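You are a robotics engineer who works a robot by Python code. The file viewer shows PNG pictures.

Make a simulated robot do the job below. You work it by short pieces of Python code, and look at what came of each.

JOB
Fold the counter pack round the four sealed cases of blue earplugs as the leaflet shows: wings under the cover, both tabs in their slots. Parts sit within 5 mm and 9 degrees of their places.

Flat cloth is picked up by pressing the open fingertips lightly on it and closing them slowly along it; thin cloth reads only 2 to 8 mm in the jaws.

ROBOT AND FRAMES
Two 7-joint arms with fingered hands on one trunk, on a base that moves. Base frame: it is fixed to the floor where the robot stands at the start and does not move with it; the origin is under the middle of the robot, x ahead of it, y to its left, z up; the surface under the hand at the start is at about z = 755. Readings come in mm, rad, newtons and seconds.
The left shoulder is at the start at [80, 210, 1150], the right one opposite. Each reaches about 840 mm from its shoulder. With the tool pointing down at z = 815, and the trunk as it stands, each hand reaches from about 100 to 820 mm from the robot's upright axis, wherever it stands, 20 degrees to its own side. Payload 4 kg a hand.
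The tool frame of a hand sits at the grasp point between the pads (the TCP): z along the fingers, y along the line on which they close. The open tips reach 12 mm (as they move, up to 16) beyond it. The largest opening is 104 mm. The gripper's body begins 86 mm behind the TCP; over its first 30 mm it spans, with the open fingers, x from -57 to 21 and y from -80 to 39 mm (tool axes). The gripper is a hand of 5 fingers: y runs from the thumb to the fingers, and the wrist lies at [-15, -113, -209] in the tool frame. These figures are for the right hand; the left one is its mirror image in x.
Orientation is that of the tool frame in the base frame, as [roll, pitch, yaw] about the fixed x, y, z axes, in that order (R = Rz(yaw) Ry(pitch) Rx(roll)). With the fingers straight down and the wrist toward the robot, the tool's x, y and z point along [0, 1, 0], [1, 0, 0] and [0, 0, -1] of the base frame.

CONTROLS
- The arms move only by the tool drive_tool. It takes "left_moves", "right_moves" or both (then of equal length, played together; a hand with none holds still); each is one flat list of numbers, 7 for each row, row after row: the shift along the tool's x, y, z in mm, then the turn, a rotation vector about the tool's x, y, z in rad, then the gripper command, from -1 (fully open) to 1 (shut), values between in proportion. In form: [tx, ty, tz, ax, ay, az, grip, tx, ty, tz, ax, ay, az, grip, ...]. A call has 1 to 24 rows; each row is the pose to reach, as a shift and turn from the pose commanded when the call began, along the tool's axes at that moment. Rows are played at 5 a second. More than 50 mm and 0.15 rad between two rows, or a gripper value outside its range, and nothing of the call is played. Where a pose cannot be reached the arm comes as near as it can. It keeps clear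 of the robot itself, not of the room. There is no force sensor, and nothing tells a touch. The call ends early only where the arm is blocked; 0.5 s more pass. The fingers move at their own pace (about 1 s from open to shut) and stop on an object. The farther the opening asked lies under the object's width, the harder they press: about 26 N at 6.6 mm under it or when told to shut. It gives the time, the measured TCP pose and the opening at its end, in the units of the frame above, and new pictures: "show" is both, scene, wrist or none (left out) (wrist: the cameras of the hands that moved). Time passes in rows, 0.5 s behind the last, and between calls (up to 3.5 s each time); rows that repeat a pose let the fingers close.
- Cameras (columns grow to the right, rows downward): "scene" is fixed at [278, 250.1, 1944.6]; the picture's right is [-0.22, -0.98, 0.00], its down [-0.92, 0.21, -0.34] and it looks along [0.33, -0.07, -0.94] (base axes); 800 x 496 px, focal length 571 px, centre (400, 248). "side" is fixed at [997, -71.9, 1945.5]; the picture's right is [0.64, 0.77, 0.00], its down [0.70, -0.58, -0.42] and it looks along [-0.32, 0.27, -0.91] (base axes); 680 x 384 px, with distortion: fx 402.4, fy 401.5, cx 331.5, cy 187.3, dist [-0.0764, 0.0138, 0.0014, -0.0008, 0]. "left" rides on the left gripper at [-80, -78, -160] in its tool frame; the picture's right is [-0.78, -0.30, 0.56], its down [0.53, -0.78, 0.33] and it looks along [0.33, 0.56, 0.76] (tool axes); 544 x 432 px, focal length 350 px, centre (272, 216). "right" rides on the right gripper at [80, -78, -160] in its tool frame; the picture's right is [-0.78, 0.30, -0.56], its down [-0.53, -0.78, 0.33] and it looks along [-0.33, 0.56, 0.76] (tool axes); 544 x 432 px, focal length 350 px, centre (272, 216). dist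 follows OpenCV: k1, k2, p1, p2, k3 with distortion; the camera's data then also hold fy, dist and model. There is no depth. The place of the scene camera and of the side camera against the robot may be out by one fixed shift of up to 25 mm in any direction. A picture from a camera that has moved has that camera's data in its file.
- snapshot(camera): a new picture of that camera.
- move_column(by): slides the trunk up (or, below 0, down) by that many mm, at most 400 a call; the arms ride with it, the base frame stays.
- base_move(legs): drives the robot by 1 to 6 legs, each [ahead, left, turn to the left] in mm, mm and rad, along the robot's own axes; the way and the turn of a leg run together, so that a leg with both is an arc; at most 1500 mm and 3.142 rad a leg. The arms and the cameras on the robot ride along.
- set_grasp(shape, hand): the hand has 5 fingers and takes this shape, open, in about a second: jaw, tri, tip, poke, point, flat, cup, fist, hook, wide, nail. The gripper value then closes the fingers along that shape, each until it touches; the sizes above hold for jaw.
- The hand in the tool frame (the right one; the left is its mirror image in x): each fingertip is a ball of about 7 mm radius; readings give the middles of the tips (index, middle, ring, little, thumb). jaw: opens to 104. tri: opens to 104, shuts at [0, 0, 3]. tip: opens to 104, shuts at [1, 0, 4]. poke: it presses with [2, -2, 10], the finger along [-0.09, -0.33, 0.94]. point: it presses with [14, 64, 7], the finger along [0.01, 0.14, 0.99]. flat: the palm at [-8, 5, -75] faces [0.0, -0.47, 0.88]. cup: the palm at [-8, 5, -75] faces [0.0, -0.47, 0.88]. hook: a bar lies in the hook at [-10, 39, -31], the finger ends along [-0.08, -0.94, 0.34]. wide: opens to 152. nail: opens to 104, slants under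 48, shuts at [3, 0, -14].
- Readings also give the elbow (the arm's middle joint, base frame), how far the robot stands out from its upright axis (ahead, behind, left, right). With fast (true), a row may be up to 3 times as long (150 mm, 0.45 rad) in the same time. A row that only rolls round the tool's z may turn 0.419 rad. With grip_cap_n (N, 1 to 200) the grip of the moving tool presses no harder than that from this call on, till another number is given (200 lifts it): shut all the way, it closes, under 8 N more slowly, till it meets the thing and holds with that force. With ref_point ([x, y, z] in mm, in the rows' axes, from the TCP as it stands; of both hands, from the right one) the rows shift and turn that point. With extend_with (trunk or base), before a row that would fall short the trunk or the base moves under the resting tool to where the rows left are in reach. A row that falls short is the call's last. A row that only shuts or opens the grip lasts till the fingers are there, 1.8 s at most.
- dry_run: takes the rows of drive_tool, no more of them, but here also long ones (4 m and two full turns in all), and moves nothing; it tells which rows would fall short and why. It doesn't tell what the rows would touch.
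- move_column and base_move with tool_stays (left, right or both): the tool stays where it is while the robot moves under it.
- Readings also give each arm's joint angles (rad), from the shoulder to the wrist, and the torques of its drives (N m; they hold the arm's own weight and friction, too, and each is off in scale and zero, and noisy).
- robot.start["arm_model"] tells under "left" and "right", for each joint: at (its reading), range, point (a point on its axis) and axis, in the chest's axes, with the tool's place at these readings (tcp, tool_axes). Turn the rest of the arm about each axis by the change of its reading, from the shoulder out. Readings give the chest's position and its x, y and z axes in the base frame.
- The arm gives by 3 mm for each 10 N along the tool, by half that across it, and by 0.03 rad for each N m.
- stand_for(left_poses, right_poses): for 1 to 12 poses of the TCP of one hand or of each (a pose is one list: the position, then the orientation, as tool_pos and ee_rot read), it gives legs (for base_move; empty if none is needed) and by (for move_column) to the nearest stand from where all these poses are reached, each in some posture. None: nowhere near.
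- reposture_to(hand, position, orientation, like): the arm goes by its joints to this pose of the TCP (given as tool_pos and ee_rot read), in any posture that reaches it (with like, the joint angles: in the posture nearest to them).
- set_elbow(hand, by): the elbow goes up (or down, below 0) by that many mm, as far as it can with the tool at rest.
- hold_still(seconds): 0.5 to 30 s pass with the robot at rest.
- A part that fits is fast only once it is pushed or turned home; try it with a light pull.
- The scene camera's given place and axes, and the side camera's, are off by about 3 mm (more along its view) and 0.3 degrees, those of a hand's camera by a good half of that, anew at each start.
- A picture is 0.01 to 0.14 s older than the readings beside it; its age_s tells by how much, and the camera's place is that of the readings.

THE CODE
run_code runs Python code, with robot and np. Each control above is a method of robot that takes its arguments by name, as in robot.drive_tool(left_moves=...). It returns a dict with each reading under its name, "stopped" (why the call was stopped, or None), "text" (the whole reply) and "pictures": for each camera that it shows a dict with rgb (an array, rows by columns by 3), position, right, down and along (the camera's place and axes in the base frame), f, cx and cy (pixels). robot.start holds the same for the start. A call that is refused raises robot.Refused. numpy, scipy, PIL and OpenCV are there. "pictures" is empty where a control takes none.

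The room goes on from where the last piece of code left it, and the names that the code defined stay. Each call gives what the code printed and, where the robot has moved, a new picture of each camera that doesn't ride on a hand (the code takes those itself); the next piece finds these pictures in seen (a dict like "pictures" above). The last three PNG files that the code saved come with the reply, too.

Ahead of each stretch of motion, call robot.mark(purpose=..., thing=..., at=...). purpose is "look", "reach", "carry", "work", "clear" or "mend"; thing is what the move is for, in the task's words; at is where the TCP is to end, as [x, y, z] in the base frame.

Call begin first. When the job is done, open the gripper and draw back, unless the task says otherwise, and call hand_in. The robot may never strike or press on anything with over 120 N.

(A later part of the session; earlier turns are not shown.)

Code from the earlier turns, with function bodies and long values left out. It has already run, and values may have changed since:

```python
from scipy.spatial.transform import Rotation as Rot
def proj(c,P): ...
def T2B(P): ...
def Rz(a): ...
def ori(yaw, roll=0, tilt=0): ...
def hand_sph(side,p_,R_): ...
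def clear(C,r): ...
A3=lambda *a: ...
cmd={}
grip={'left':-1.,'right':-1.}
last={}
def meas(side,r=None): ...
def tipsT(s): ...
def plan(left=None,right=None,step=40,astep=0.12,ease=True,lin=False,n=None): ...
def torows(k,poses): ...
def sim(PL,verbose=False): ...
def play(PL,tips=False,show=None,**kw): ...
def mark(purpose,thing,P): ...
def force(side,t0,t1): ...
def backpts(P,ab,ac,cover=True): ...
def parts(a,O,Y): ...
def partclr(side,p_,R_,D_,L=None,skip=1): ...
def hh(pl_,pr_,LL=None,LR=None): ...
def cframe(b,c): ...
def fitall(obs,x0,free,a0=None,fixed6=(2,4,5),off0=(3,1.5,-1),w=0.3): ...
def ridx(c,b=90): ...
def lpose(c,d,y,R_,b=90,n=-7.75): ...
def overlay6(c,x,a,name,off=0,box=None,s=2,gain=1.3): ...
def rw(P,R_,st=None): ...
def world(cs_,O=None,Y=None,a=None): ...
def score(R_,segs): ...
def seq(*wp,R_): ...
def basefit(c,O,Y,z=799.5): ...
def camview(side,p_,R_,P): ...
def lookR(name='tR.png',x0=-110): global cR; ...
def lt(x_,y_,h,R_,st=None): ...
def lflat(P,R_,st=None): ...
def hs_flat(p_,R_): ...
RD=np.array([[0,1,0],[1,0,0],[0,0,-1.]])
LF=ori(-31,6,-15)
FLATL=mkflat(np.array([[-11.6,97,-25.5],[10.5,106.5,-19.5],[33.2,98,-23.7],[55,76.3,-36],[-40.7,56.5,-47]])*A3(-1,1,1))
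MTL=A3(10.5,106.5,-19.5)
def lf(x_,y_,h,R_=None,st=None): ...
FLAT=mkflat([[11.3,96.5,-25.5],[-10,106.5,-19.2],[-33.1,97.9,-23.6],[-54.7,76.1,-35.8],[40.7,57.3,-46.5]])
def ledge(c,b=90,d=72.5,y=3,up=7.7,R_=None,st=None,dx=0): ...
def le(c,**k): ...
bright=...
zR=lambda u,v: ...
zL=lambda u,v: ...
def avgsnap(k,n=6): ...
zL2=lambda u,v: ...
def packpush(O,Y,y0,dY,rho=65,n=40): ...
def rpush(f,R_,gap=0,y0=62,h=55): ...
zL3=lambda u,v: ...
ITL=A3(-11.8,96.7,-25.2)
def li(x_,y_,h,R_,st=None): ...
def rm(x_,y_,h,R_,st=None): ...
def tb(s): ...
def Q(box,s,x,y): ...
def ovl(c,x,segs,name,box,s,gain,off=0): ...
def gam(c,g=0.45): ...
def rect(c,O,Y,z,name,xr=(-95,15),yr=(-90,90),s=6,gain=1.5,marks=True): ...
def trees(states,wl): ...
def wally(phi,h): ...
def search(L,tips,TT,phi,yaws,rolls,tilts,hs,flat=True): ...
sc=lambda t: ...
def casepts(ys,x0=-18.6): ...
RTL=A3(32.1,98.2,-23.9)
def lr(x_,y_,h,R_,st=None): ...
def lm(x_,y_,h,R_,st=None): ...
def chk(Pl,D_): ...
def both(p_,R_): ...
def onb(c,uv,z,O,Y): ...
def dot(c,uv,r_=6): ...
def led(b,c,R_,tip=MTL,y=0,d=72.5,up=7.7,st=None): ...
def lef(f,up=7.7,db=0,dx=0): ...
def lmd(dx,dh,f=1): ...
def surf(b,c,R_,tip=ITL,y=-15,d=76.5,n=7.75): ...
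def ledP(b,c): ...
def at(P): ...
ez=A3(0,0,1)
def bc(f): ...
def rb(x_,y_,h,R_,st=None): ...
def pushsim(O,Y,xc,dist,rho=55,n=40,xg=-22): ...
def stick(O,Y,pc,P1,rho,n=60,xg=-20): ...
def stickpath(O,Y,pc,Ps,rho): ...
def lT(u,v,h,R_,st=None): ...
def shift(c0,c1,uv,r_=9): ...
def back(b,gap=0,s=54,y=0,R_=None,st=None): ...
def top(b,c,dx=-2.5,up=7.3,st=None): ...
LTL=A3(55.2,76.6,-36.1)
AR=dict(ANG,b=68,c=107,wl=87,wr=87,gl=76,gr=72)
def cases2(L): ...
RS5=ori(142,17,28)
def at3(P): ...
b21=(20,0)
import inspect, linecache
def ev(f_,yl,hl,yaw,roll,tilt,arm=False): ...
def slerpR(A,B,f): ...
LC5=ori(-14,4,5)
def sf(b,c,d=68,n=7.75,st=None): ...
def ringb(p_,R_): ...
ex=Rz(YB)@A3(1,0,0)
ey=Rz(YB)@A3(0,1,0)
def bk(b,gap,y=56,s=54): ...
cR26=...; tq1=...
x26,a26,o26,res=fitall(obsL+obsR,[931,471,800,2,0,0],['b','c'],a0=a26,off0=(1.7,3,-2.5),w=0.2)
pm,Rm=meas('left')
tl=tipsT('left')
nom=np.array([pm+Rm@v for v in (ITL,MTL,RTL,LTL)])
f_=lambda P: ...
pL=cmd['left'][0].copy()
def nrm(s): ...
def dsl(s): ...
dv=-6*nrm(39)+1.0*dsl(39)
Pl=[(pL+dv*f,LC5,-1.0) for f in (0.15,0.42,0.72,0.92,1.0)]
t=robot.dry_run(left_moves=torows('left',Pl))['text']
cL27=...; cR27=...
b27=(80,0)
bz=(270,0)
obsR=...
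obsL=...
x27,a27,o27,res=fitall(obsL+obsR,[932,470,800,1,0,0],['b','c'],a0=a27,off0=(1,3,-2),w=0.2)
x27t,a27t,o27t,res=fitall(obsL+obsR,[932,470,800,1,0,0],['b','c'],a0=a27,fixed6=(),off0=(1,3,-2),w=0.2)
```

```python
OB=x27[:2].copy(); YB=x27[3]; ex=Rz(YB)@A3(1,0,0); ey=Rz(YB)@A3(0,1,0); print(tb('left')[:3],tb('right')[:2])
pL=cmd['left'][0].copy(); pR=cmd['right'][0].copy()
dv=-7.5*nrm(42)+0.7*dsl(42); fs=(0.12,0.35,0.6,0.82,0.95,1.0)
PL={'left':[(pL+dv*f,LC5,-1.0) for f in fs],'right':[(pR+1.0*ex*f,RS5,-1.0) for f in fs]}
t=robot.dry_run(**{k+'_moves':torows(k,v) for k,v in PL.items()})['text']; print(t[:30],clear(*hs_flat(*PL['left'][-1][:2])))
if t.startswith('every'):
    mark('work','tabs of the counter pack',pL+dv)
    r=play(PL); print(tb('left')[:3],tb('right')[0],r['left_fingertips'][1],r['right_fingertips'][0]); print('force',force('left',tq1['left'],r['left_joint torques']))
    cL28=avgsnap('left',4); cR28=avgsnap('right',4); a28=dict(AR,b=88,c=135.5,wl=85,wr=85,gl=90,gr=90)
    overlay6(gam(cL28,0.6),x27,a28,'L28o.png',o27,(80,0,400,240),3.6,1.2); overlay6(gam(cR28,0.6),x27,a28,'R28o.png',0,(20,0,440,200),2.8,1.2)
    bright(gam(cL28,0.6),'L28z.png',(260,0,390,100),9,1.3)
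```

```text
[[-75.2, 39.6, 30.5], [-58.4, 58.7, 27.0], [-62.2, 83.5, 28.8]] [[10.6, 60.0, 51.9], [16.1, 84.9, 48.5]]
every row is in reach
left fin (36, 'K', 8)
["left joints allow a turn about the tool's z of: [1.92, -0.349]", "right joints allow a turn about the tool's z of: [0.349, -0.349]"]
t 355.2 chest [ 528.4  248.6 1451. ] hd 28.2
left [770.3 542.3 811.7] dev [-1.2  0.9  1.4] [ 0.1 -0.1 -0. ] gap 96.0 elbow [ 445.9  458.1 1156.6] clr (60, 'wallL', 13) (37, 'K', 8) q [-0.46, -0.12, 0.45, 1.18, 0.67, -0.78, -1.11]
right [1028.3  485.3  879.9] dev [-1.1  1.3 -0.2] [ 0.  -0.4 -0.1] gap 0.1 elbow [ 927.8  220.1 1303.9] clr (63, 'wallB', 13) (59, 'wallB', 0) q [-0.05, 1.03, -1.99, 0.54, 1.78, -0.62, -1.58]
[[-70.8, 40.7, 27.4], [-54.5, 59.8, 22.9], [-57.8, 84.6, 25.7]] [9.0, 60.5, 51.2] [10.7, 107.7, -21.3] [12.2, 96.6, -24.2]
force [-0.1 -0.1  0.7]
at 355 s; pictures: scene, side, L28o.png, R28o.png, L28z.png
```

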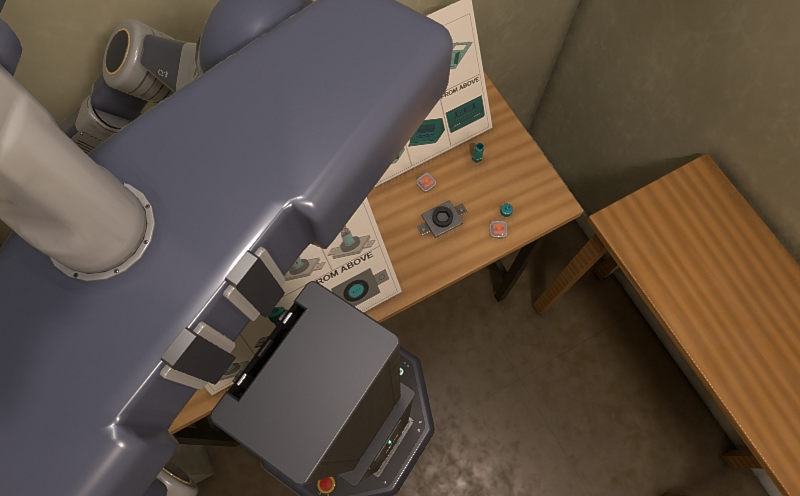

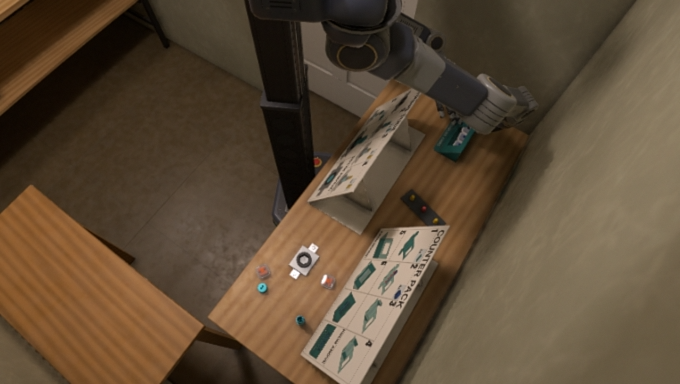

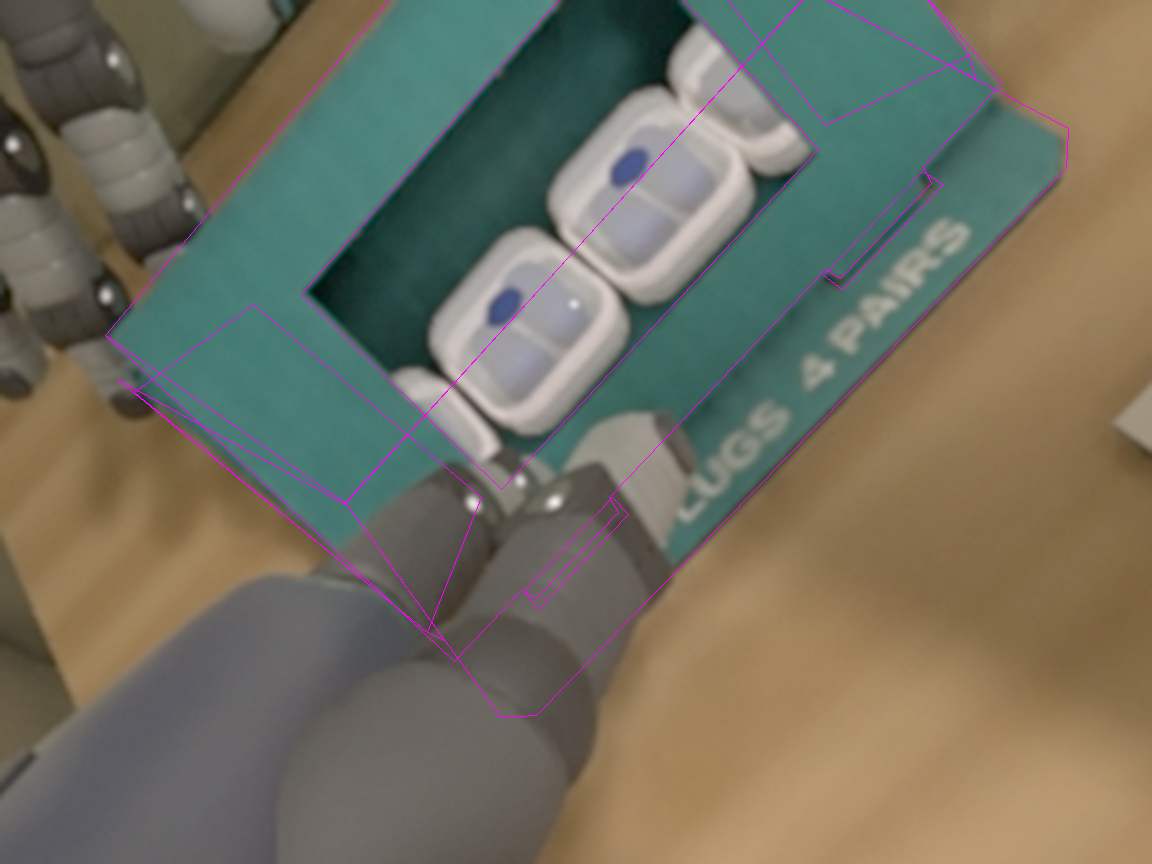

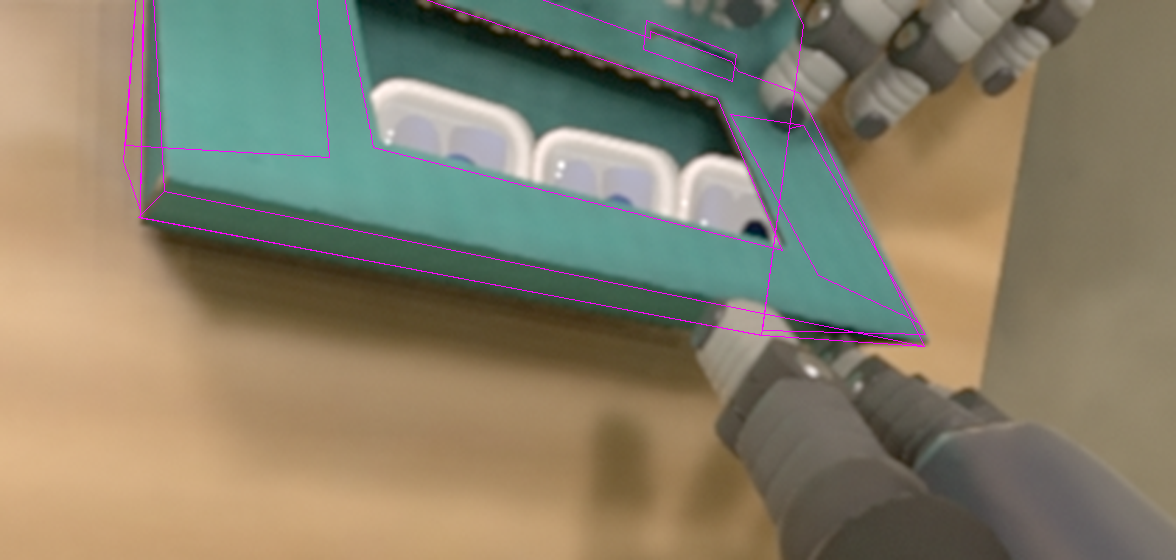

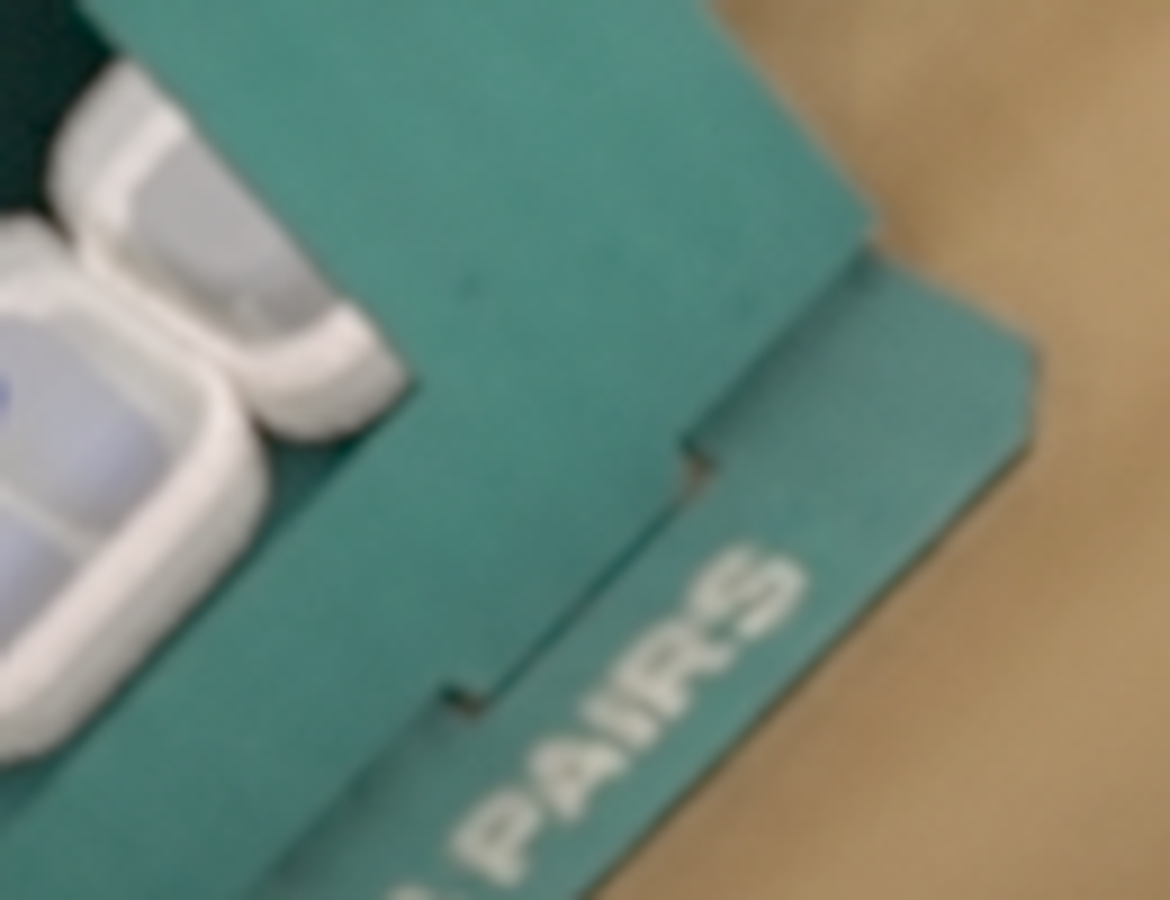

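```python
bz=(260,0)
obsR=[('R',cR28,k,Q(b21,2.8,*v)) for k,v in dict(tR=(164,176),tL=(926,339),wnR=(377,147),wnL=(778,243),wfL=(715,99),hR=(145,222)).items()]
obsL=[('L',cL28,k,Q(b27,3.6,*v)) for k,v in dict(tL=(107,335),wnL=(305,290)).items()]+[('L',cL28,k,Q(bz,9,*v)) for k,v in dict(wfR=(420,381),cR=(878,222),bFR1=(1034,440),bFR2=(1040,352),sRfl=(477,716),sRfr=(715,466)).items()]
x28,a28,o28,res=fitall(obsL+obsR,[934,468,800,0.4,0,0],['b','c'],a0=a28,off0=(1,3,-2),w=0.2); print(x28,a28,o28,res)
print(fitall(obsL,[934,468,800,0.4,0,0],['b','c'],a0=a28,off0=(1,3,-2),w=1))
bright(gam(cR28,0.6),'R28z.png',(230,0,350,60),10,1.3)
overlay6(gam(cL28,0.6),x28,a28,'L28z.png',o28,(280,10,380,100),11,1.3)
print(np.round(backpts([(152,0,0),(155.3,0,0)],a28['b'],a28['c']),1))
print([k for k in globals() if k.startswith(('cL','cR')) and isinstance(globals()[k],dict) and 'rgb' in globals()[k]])
```

```text
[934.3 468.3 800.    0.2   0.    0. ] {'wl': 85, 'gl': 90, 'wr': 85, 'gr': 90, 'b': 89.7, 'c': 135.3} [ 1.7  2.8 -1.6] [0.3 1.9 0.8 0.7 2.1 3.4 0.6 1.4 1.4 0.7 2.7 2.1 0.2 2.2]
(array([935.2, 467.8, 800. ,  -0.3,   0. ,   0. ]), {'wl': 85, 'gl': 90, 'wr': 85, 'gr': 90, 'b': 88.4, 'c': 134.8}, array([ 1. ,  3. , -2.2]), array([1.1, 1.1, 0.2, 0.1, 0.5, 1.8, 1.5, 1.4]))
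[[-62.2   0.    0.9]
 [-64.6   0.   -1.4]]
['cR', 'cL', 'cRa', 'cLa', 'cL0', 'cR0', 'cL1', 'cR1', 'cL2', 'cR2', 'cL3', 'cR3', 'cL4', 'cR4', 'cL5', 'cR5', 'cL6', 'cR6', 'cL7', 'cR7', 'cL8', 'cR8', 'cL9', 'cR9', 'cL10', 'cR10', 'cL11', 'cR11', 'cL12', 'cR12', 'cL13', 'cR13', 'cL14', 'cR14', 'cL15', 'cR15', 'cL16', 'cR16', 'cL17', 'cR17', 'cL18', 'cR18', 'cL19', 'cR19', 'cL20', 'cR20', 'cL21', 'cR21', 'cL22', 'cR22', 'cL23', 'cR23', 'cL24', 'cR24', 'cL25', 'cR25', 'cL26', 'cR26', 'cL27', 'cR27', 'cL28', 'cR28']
at 355 s; pictures: R28z.png, L28z.png
```

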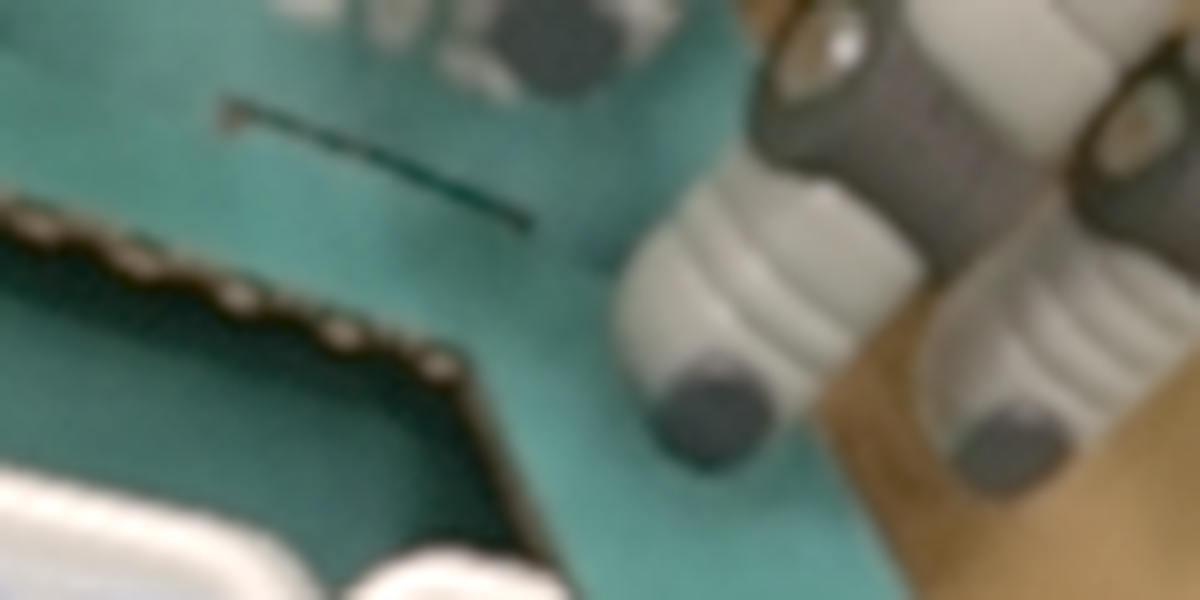

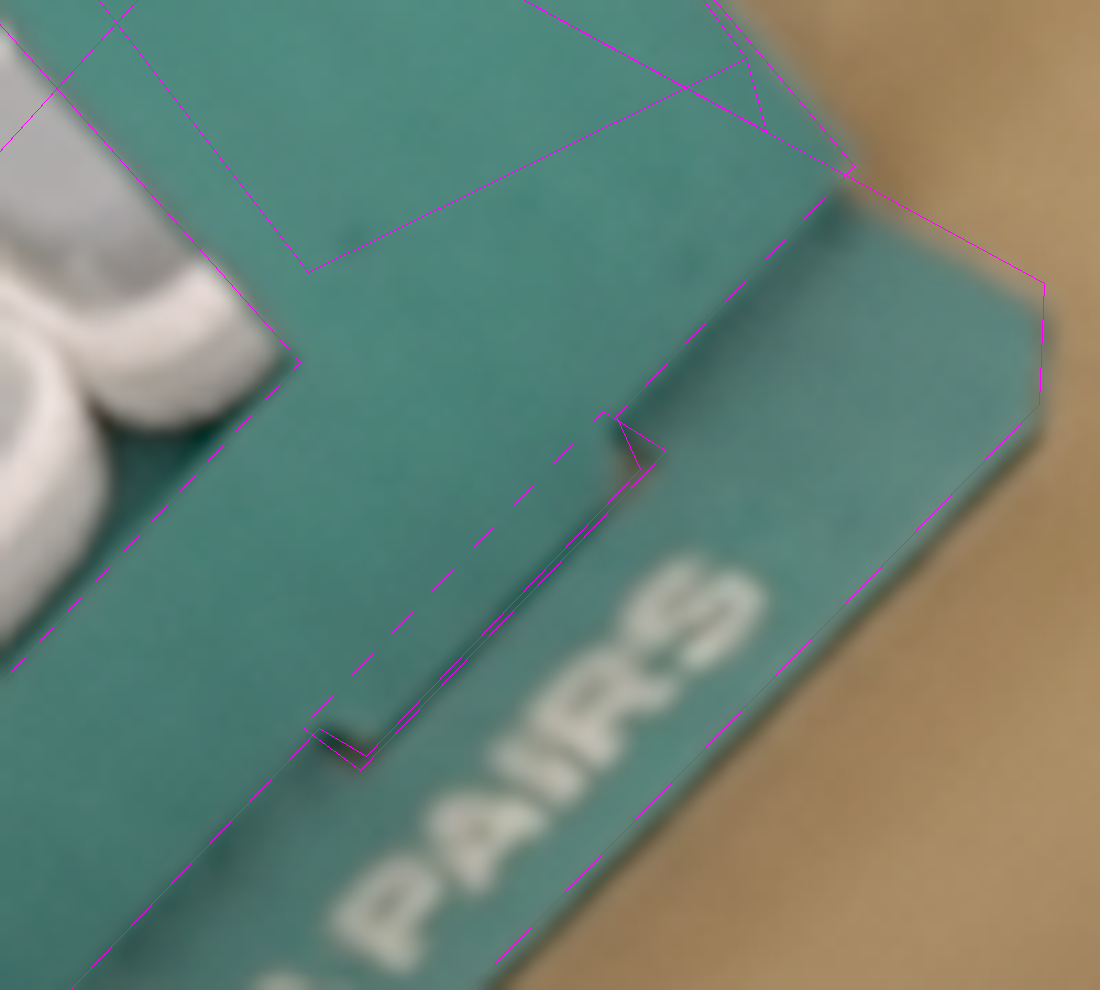

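```python
OB=x28[:2].copy(); YB=x28[3]; ex=Rz(YB)@A3(1,0,0); ey=Rz(YB)@A3(0,1,0)
pL=cmd['left'][0].copy(); dv=-4.2*nrm(45)+1.8*dsl(45)
Pl=[(pL+dv*f,LC5,-1.0) for f in (0.2,0.5,0.8,1.0,1.0,1.0,1.0)]
t=robot.dry_run(left_moves=torows('left',Pl))['text']; print(t[:30],dv)
if t.startswith('every'):
    mark('work','tabs of the counter pack',pL+dv)
    r=play({'left':Pl}); print(tb('left')[:3],tb('right')[0],r['left_fingertips'][1],r['right_fingertips'][0]); print('force',force('left',tq1['left'],r['left_joint torques']))
    cL29=avgsnap('left',4); cR29=avgsnap('right',4)
    overlay6(gam(cL29,0.6),x28,a28,'L29o.png',o28,(80,0,400,240),3.6,1.2); overlay6(gam(cR29,0.6),x28,a28,'R29o.png',0,(20,0,440,200),2.8,1.2)
    bright(gam(cL29,0.6),'L29z.png',(260,0,390,100),9,1.3)
```

```text
every row is in reach
left fin [ 1.7  0.  -4.2]
["left joints allow a turn about the tool's z of: [1.745, -0.349]"]
t 357.1 chest [ 529.9  247.8 1449.8] hd 28.2
left [774.  540.6 809.2] dev [ 0.7 -0.9  3.2] [-0.  -0.8 -0.1] gap 96.0 elbow [ 450.8  459.7 1155.1] clr (60, 'wallL', 13) (35, 'K', 8) q [-0.46, -0.11, 0.46, 1.15, 0.69, -0.77, -1.15]
[[-67.8, 38.6, 26.0], [-52.1, 56.9, 22.3], [-54.9, 82.4, 24.4]] [12.6, 58.1, 51.1] [9.8, 107.2, -21.8] [11.4, 95.5, -23.4]
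force [-0.6 -0.5  3.9]
at 357 s; pictures: scene, side, L29o.png, R29o.png, L29z.png
```

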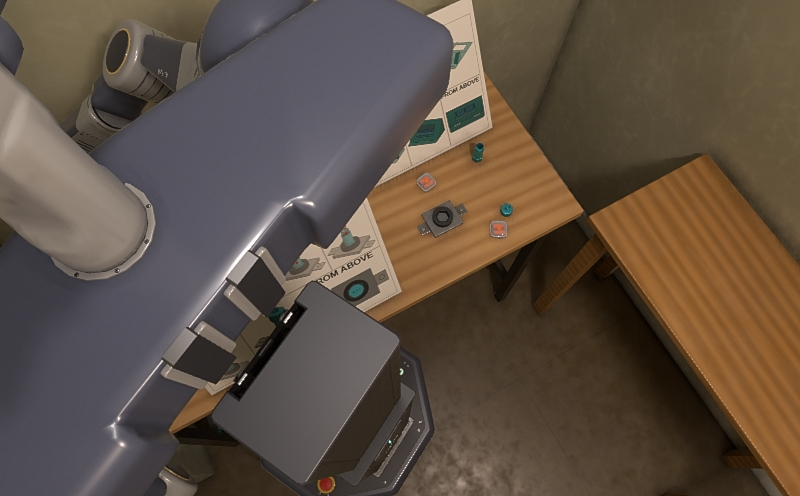

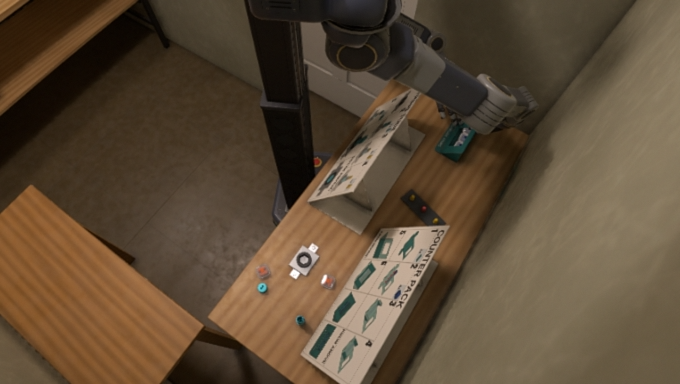

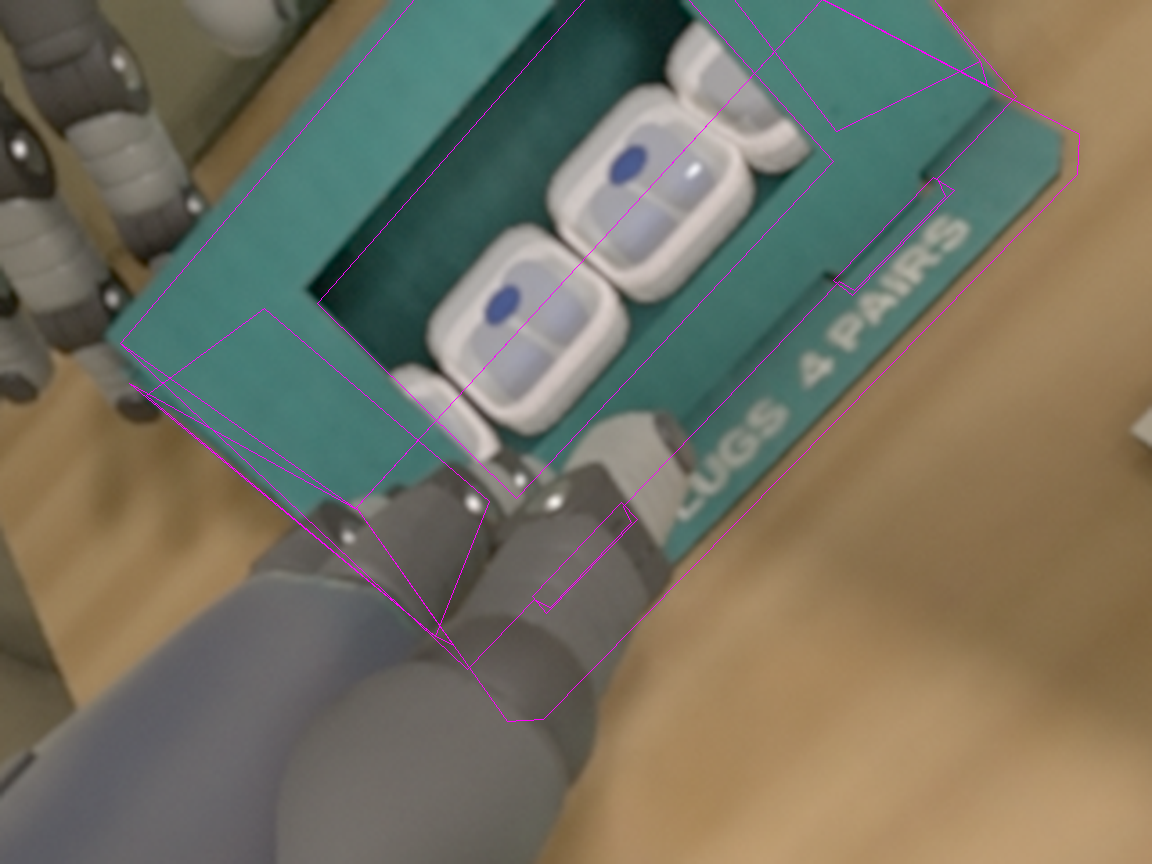

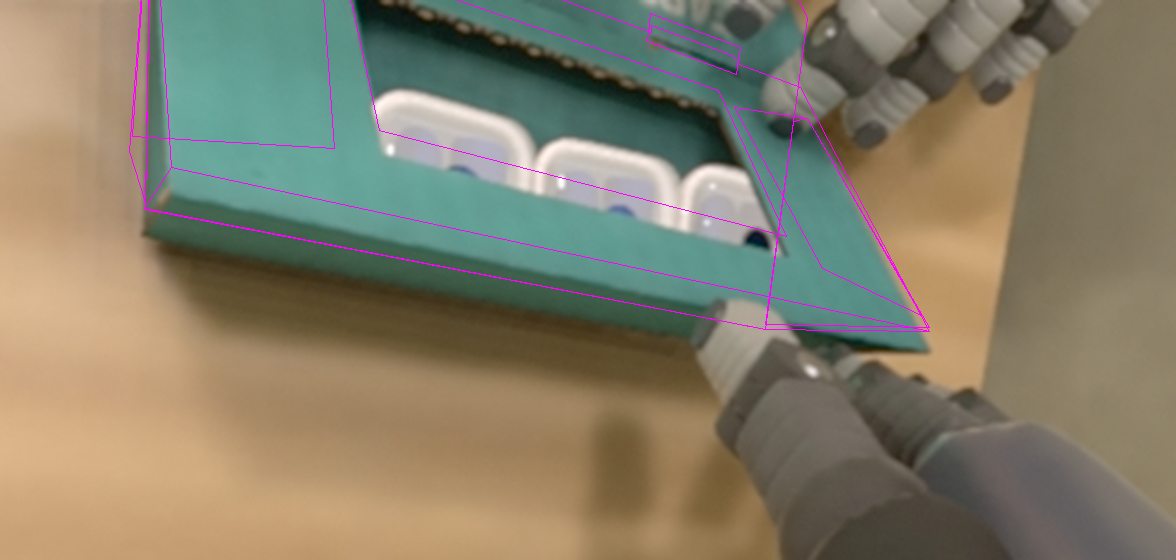

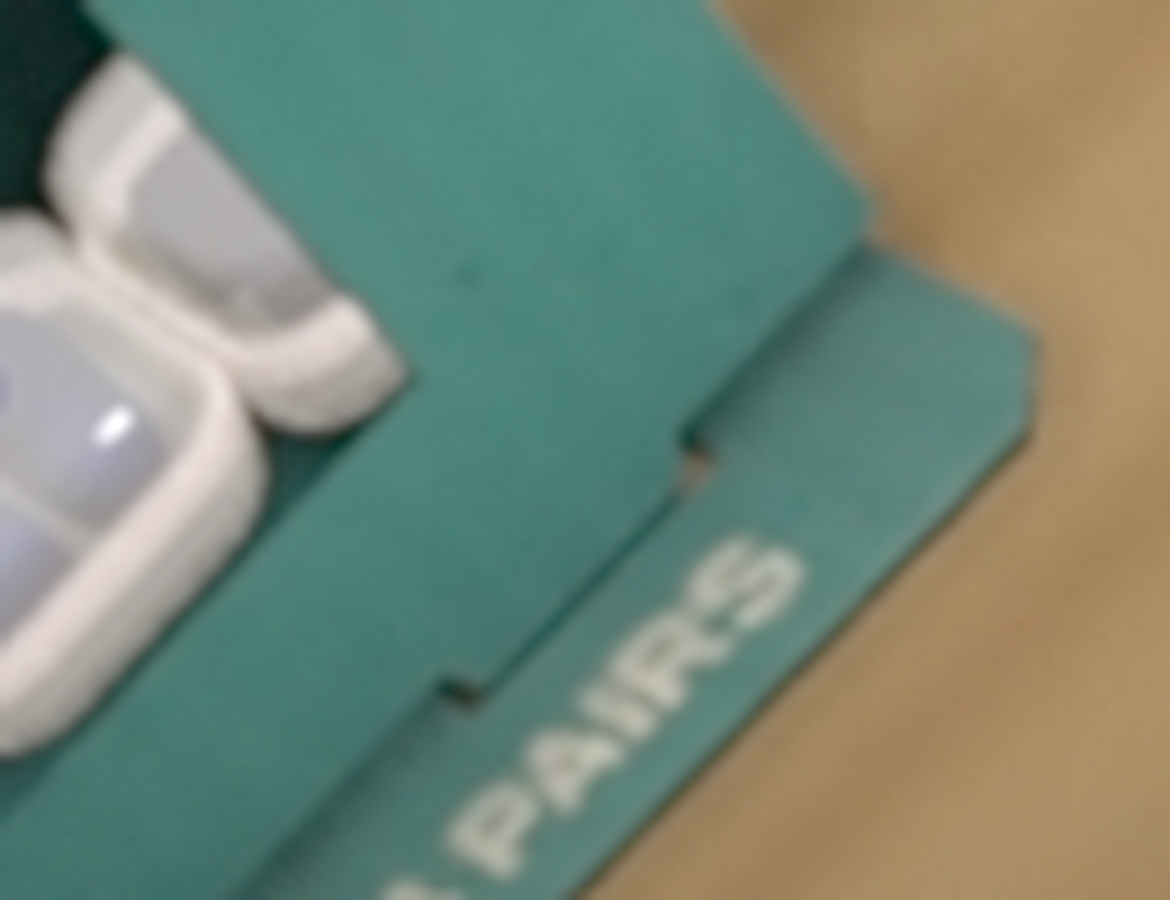

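```python
pL=cmd['left'][0].copy(); pR=cmd['right'][0].copy()
Pr=[(pR+ex*s_,RS5,-1.0) for s_ in (1,2.5,4.5,6.5,8,9,9.5,10)]
Pl=[(pL+ex*a_+ez*h_,LC5,-1.0) for a_,h_ in ((0,0.3),(-0.3,1.3),(-0.8,2.8),(-1.6,4.6),(-2.8,6.8),(-4.2,9),(-5.8,11),(-7,12.5))]
PL={'left':Pl,'right':Pr}; t=robot.dry_run(**{k+'_moves':torows(k,v) for k,v in PL.items()})['text']; print(t[:30],clear(*hand_sph('right',*Pr[-1][:2])))
if t.startswith('every'):
    mark('clear','cover of the counter pack',Pl[-1][0])
    r=play(PL); print(tb('left')[:3],tb('right')[0],r['left_fingertips'][1],r['right_fingertips'][0]); print('force',force('left',tq1['left'],r['left_joint torques']))
    cL30=avgsnap('left',5); cR30=avgsnap('right',5); x29=x28+A3(3,0,0,0,0,0)
    overlay6(gam(cL30,0.6),x29,a28,'L30o.png',o28,(80,0,400,240),3.6,1.2); overlay6(gam(cR30,0.6),x29,a28,'R30o.png',0,(20,0,440,200),2.8,1.2)
    bright(gam(cL30,0.6),'L30z.png',(250,0,380,100),9,1.3)
```

```text
every row is in reach
left fin (46, 'wallB', 0)
["left joints allow a turn about the tool's z of: [2.269, -3.316]", "right joints allow a turn about the tool's z of: [0.349, -0.175]"]
t 359.1 chest [ 529.6  248.5 1450.3] hd 28.2
left [767.  541.1 819.3] dev [ 0.7 -0.3  0.8] [0.1 0.1 0. ] gap 96.0 elbow [ 436.9  457.1 1155. ] clr (61, 'wallL', 13) (40, 'K', 8) q [-0.46, -0.14, 0.45, 1.23, 0.66, -0.8, -1.08]
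right [1039.   486.1  879.6] dev [-0.4  2.1 -0.5] [0.1 0.  0.1] gap 0.1 elbow [ 926.8  219.1 1297.7] clr (50, 'wallB', 13) (47, 'wallB', 0) q [-0.07, 1.01, -1.94, 0.46, 1.82, -0.65, -1.66]
[[-74.5, 39.3, 34.7], [-60.1, 58.3, 27.9], [-61.7, 83.2, 33.0]] [15.7, 62.3, 52.7] [10.4, 106.2, -18.9] [12.4, 99.0, -26.8]
force [-1.  -1.1  1.5]
at 359 s; pictures: scene, side, L30o.png, R30o.png, L30z.png
```

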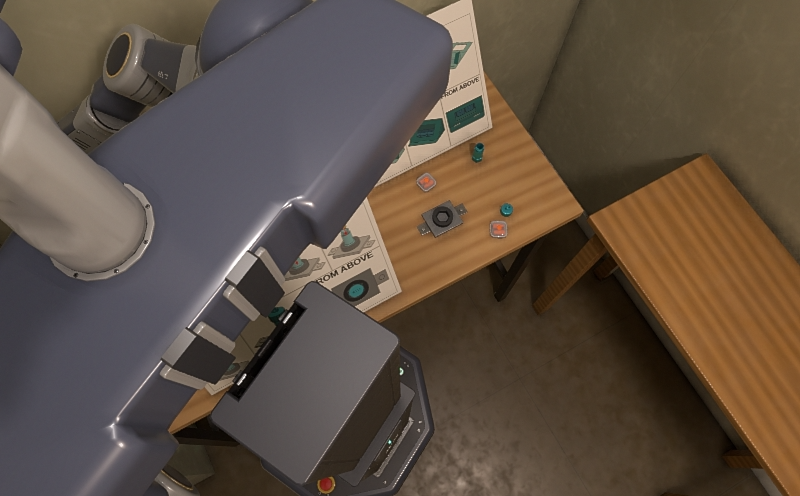

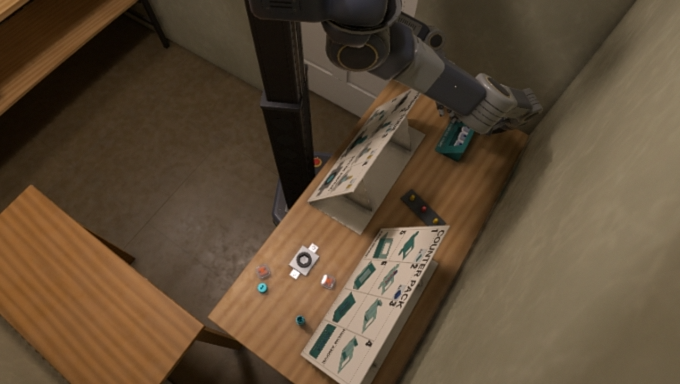

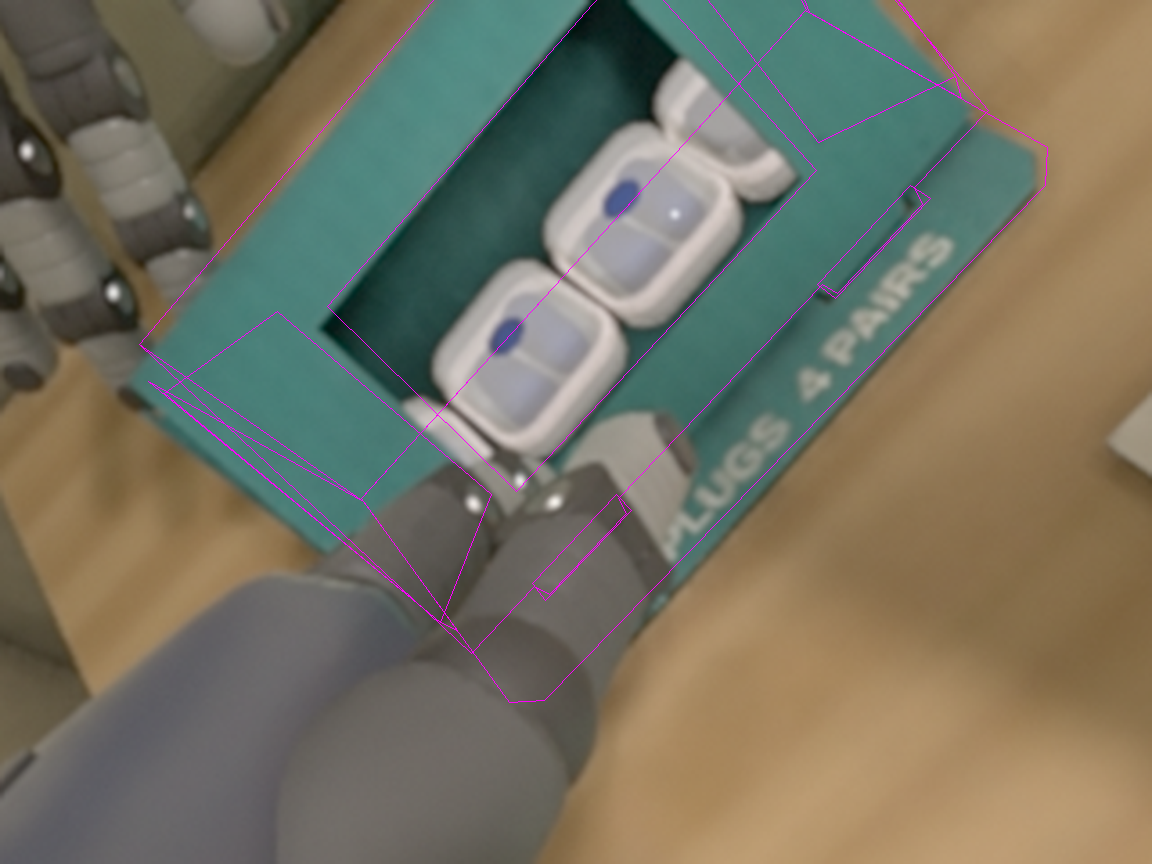

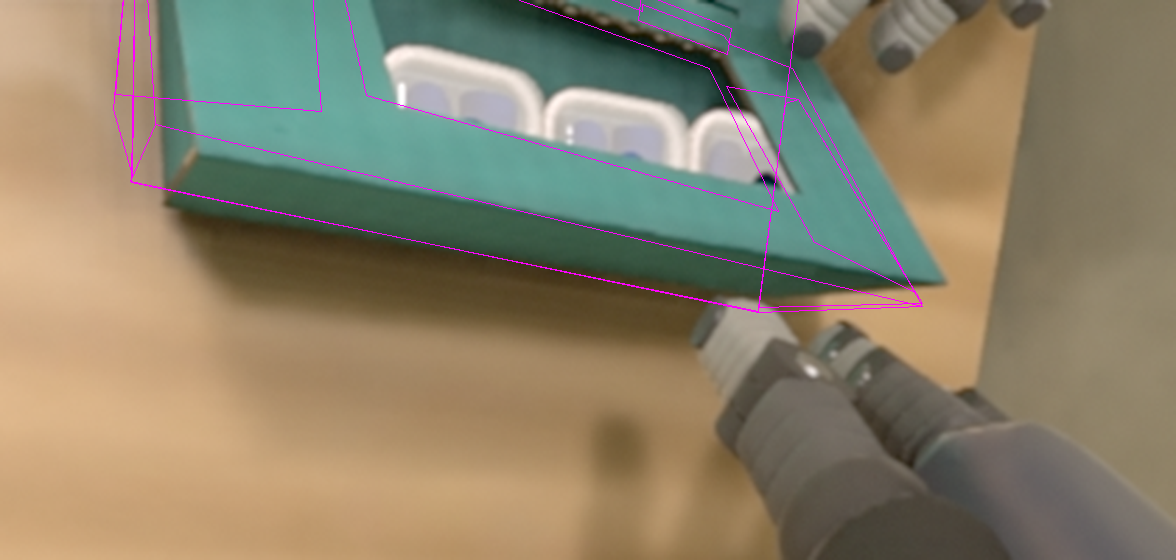

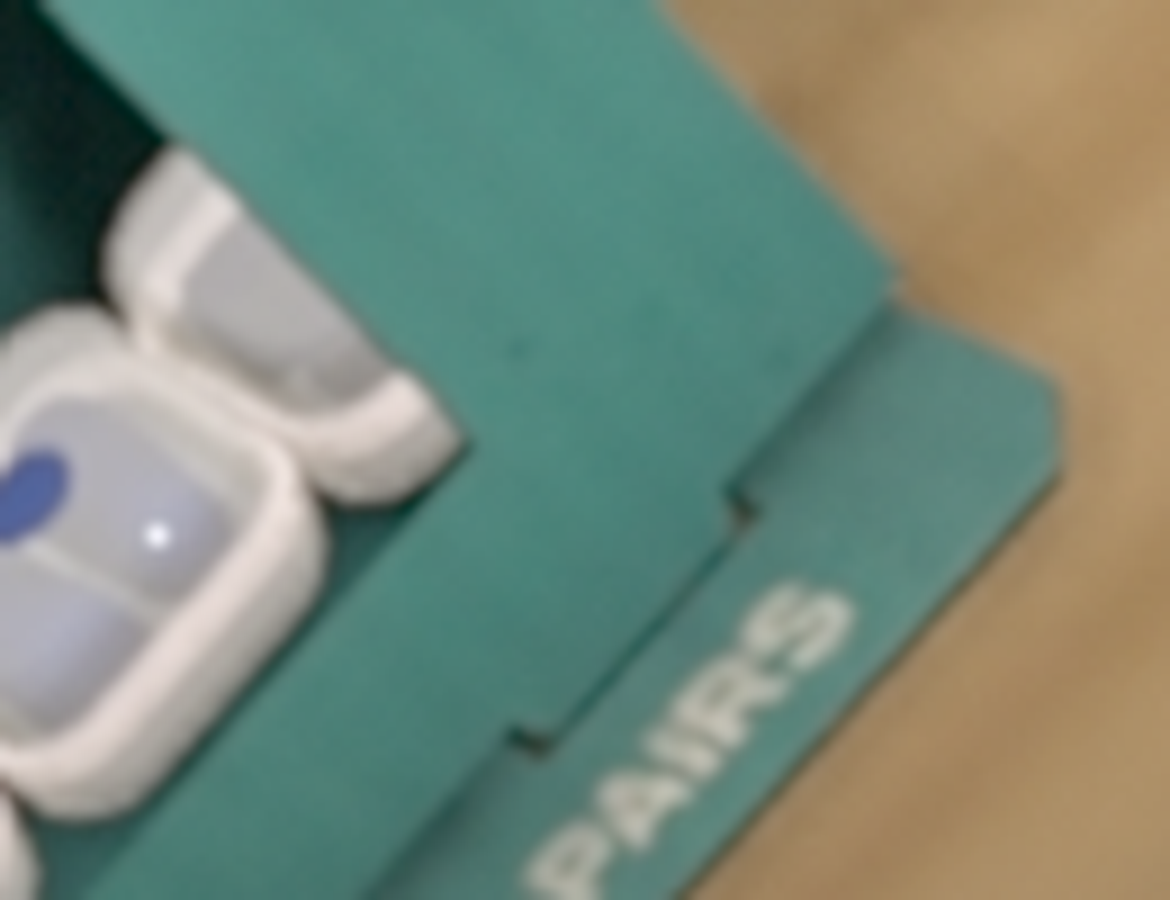

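```python
bz=(250,0)
obsR=[('R',cR30,k,Q(b21,2.8,*v)) for k,v in dict(tR=(197,152),tL=(945,282),wnR=(402,108),wnL=(797,191),wfL=(727,58),hR=(170,203)).items()]
obsL=[('L',cL30,k,Q(b27,3.6,*v)) for k,v in dict(tL=(127,380),wnL=(318,328)).items()]+[('L',cL30,k,Q(bz,9,*v)) for k,v in dict(wfR=(472,442),cR=(898,278),bFR1=(1060,470),bFR2=(1060,388),sRfl=(545,757),sRfr=(760,515)).items()]
x30,a30,o30,res=fitall(obsL+obsR,[937,472,800,3,0,0],['b','c'],a0=a28,off0=(1,3,-2),w=0.2); print(x30,a30,o30,res)
print(fitall(obsL+obsR,[937,472,800,3,0,0],['b','c'],a0=a28,fixed6=(),off0=(1,3,-2),w=0.2))
OB=x30[:2].copy(); YB=x30[3]; ex=Rz(YB)@A3(1,0,0); ey=Rz(YB)@A3(0,1,0); OL=OB+o30[:2]
print(tb('left')[:3],tb('right')[:2])
o_,E=cframe(a30['b'],a30['c']); print('left tips in cover frame',np.round((tipsT('left')[:3]-o_)@E,1).tolist())
for uv in ((622,199),(507,335)): print(onb(cL30,Q(b27,3.6,*uv),817+o30[2],OL,YB))
for uv in ((766,186),(632,168),(474,134)): print(onb(cR30,Q(b21,2.8,*uv),817,OB,YB))
overlay6(gam(cL30,0.6),x30,a30,'L30o.png',o30,(60,0,400,240),3.4,1.2); overlay6(gam(cR30,0.6),x30,a30,'R30o.png',0,(20,0,440,200),2.8,1.2)
rect(cR30,OB,YB,817,'rc30.png',xr=(-55,5),yr=(-50,80),s=9,gain=1.1)
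```

```text
[935.2 474.4 800.    3.3   0.    0. ] {'wl': 85, 'gl': 90, 'wr': 85, 'gr': 90, 'b': 89.6, 'c': 135.5} [ 1.3  2.5 -0.8] [0.5 1.5 1.1 0.9 1.1 2.3 1.  1.1 3.3 0.7 1.1 2.2 1.9 1.1]
(array([935.5, 474.5, 799.8,   3.4,   0.2,  -1.6]), {'wl': 85, 'gl': 90, 'wr': 85, 'gr': 90, 'b': 88.4, 'c': 135.4}, array([ 2.1,  2. , -0.4]), array([1.8, 0.5, 0.5, 0.5, 0.3, 1.1, 1.1, 1. , 2.7, 0.2, 1.6, 1.7, 2. , 0.4]))
[[-73.6, 37.2, 34.7], [-58.1, 55.5, 27.9], [-58.4, 80.4, 33.0]] [[17.8, 55.3, 52.7], [29.5, 77.8, 48.9]]
left tips in cover frame [[72.7, 37.2, -32.1], [66.5, 55.5, -16.3], [63.1, 80.4, -20.1]]
[-18.7 -19.3]
[-18.8  17.5]
[-22.7  55.6]
[-20.2  18. ]
[-20.2 -19.2]
at 359 s; pictures: L30o.png, R30o.png, rc30.png
```

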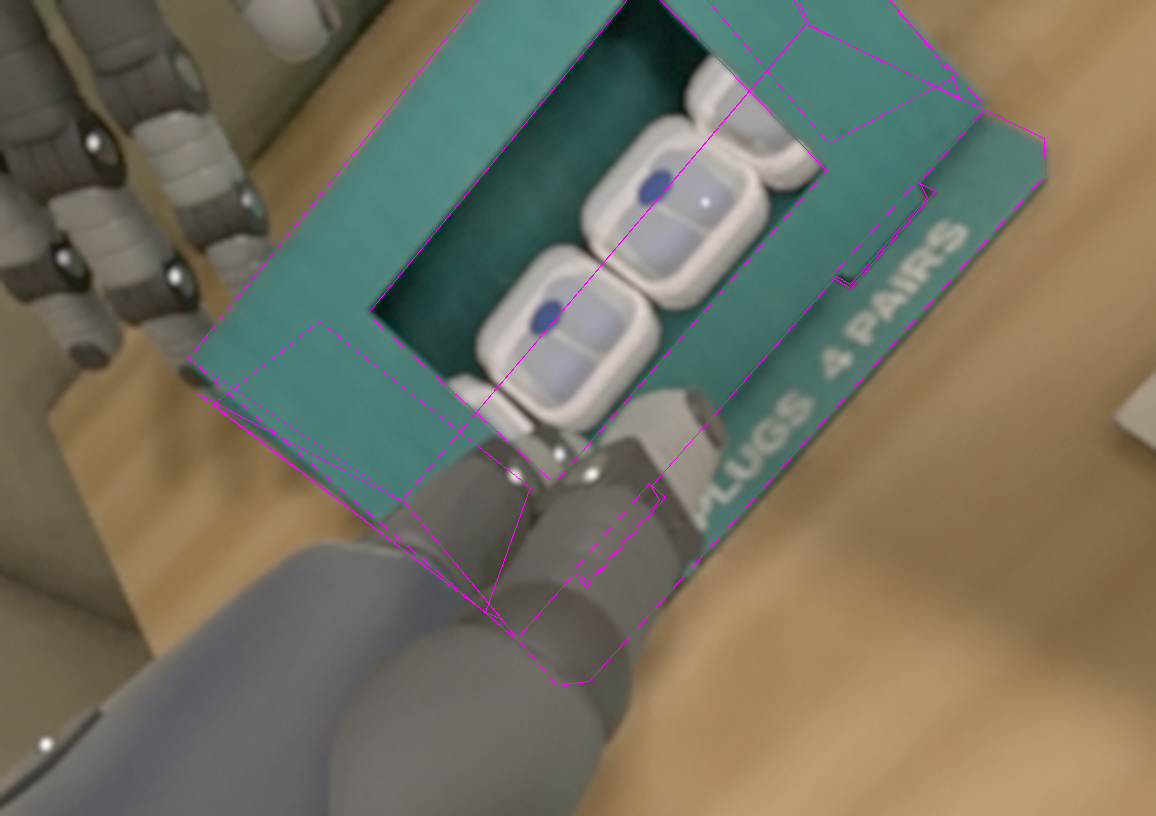

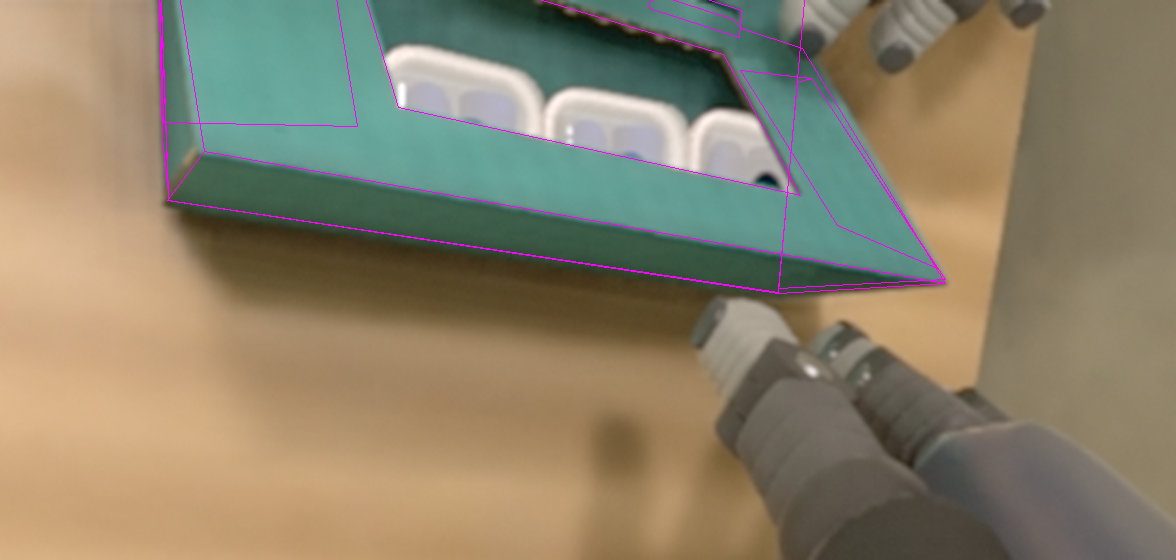

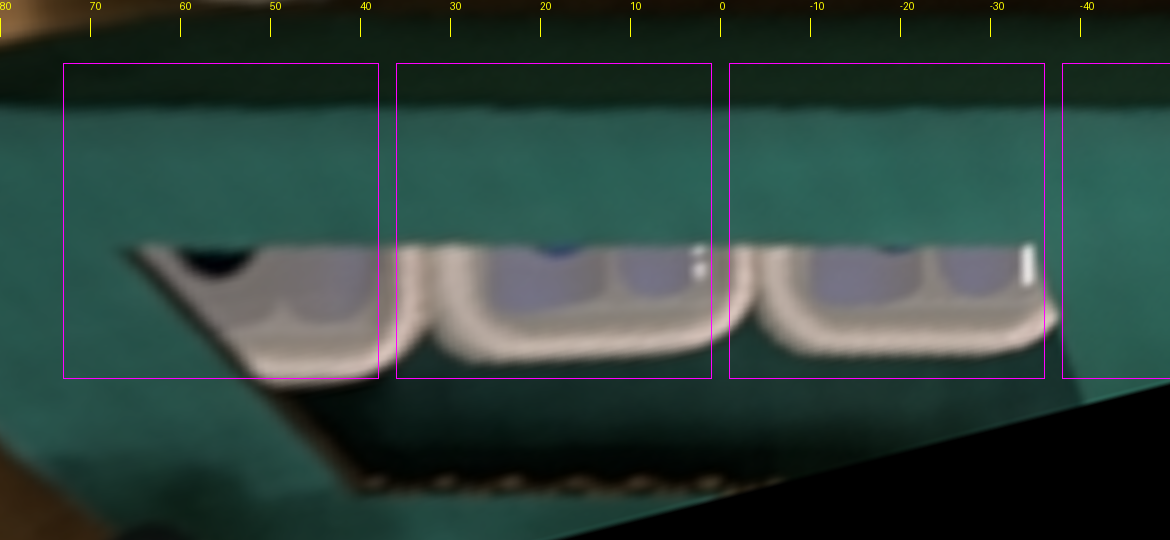

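```python
print(grip)
wl=[lm(-70,57,46,LC5,10),lm(-100,58,90,ori(-13,4,6),26),lm(-135,58,150,ori(-12,4,8),34)]
wr_=[rb(24,53,72,RS5,10),rb(22,40,120,ori(138,14,26),26),rb(-5,5,185,ori(126,8,20),34)]
PL=plan(left=wl,right=wr_); sim(PL)
D_=parts(dict(a30),OB,YB); z=[]
for l,q in zip(PL['left'],PL['right']):
    pl_=partclr('left',l[0],l[1],D_,FLATL,0); pr_=partclr('right',q[0],q[1],D_,FLAT,0)
    z.append((min([v[0] for v in pl_.values()]+[15]),min([v[0] for v in pr_.values()]+[15]),hh(l,q,FLATL,FLAT)[0],clear(*hs_flat(*l[:2]))[0],clear(*hand_sph('right',*q[:2]))[0]))
print(z); print(robot.dry_run(**{k+'_moves':torows(k,v) for k,v in PL.items()})['text'][:400])
```

```text
{'left': -1.0, 'right': -1.0}
sim left 7 rows arm (59, 'wallL', 13, 1) hand (43, 'K', 8, 0) err 0.0 elbow [ 344.9  448.8 1193.1] [-0.4, -0.48, 0.4, 1.87, 0.59, -1.08, -0.78]
sim right 7 rows arm (40, 'wallB', 13, 3) hand (38, 'wallB', 0, 3) err 0.0 elbow [ 993.   120.4 1396.3] [0.37, 1.36, -2.12, 1.23, 1.73, -0.7, -0.97]
[(13, 15, 74, 43, 44), (15, 15, 80, 49, 43), (15, 15, 91, 58, 42), (15, 15, 108, 61, 38), (15, 15, 119, 64, 40), (15, 15, 126, 67, 45), (15, 15, 131, 69, 51)]
every row is in reach
left fingertips at the last pose, as now bent (base frame): [[618.0, 697.0, 958.0], [626.0, 720.0, 950.0], [617.0, 742.0, 955.0], [595.0, 763.0, 968.0], [585.0, 668.0, 988.0]]
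right fingertips at the last pose, as now bent (base frame): [[763.0, 712.0, 985.0], [774.0, 734.0, 979.0], [790.0, 747.0, 989.0], [816.0, 753.0, 1011.0], [770.0, 666.0, 1015.0]]
at 359 s; pictures: scene, side
```

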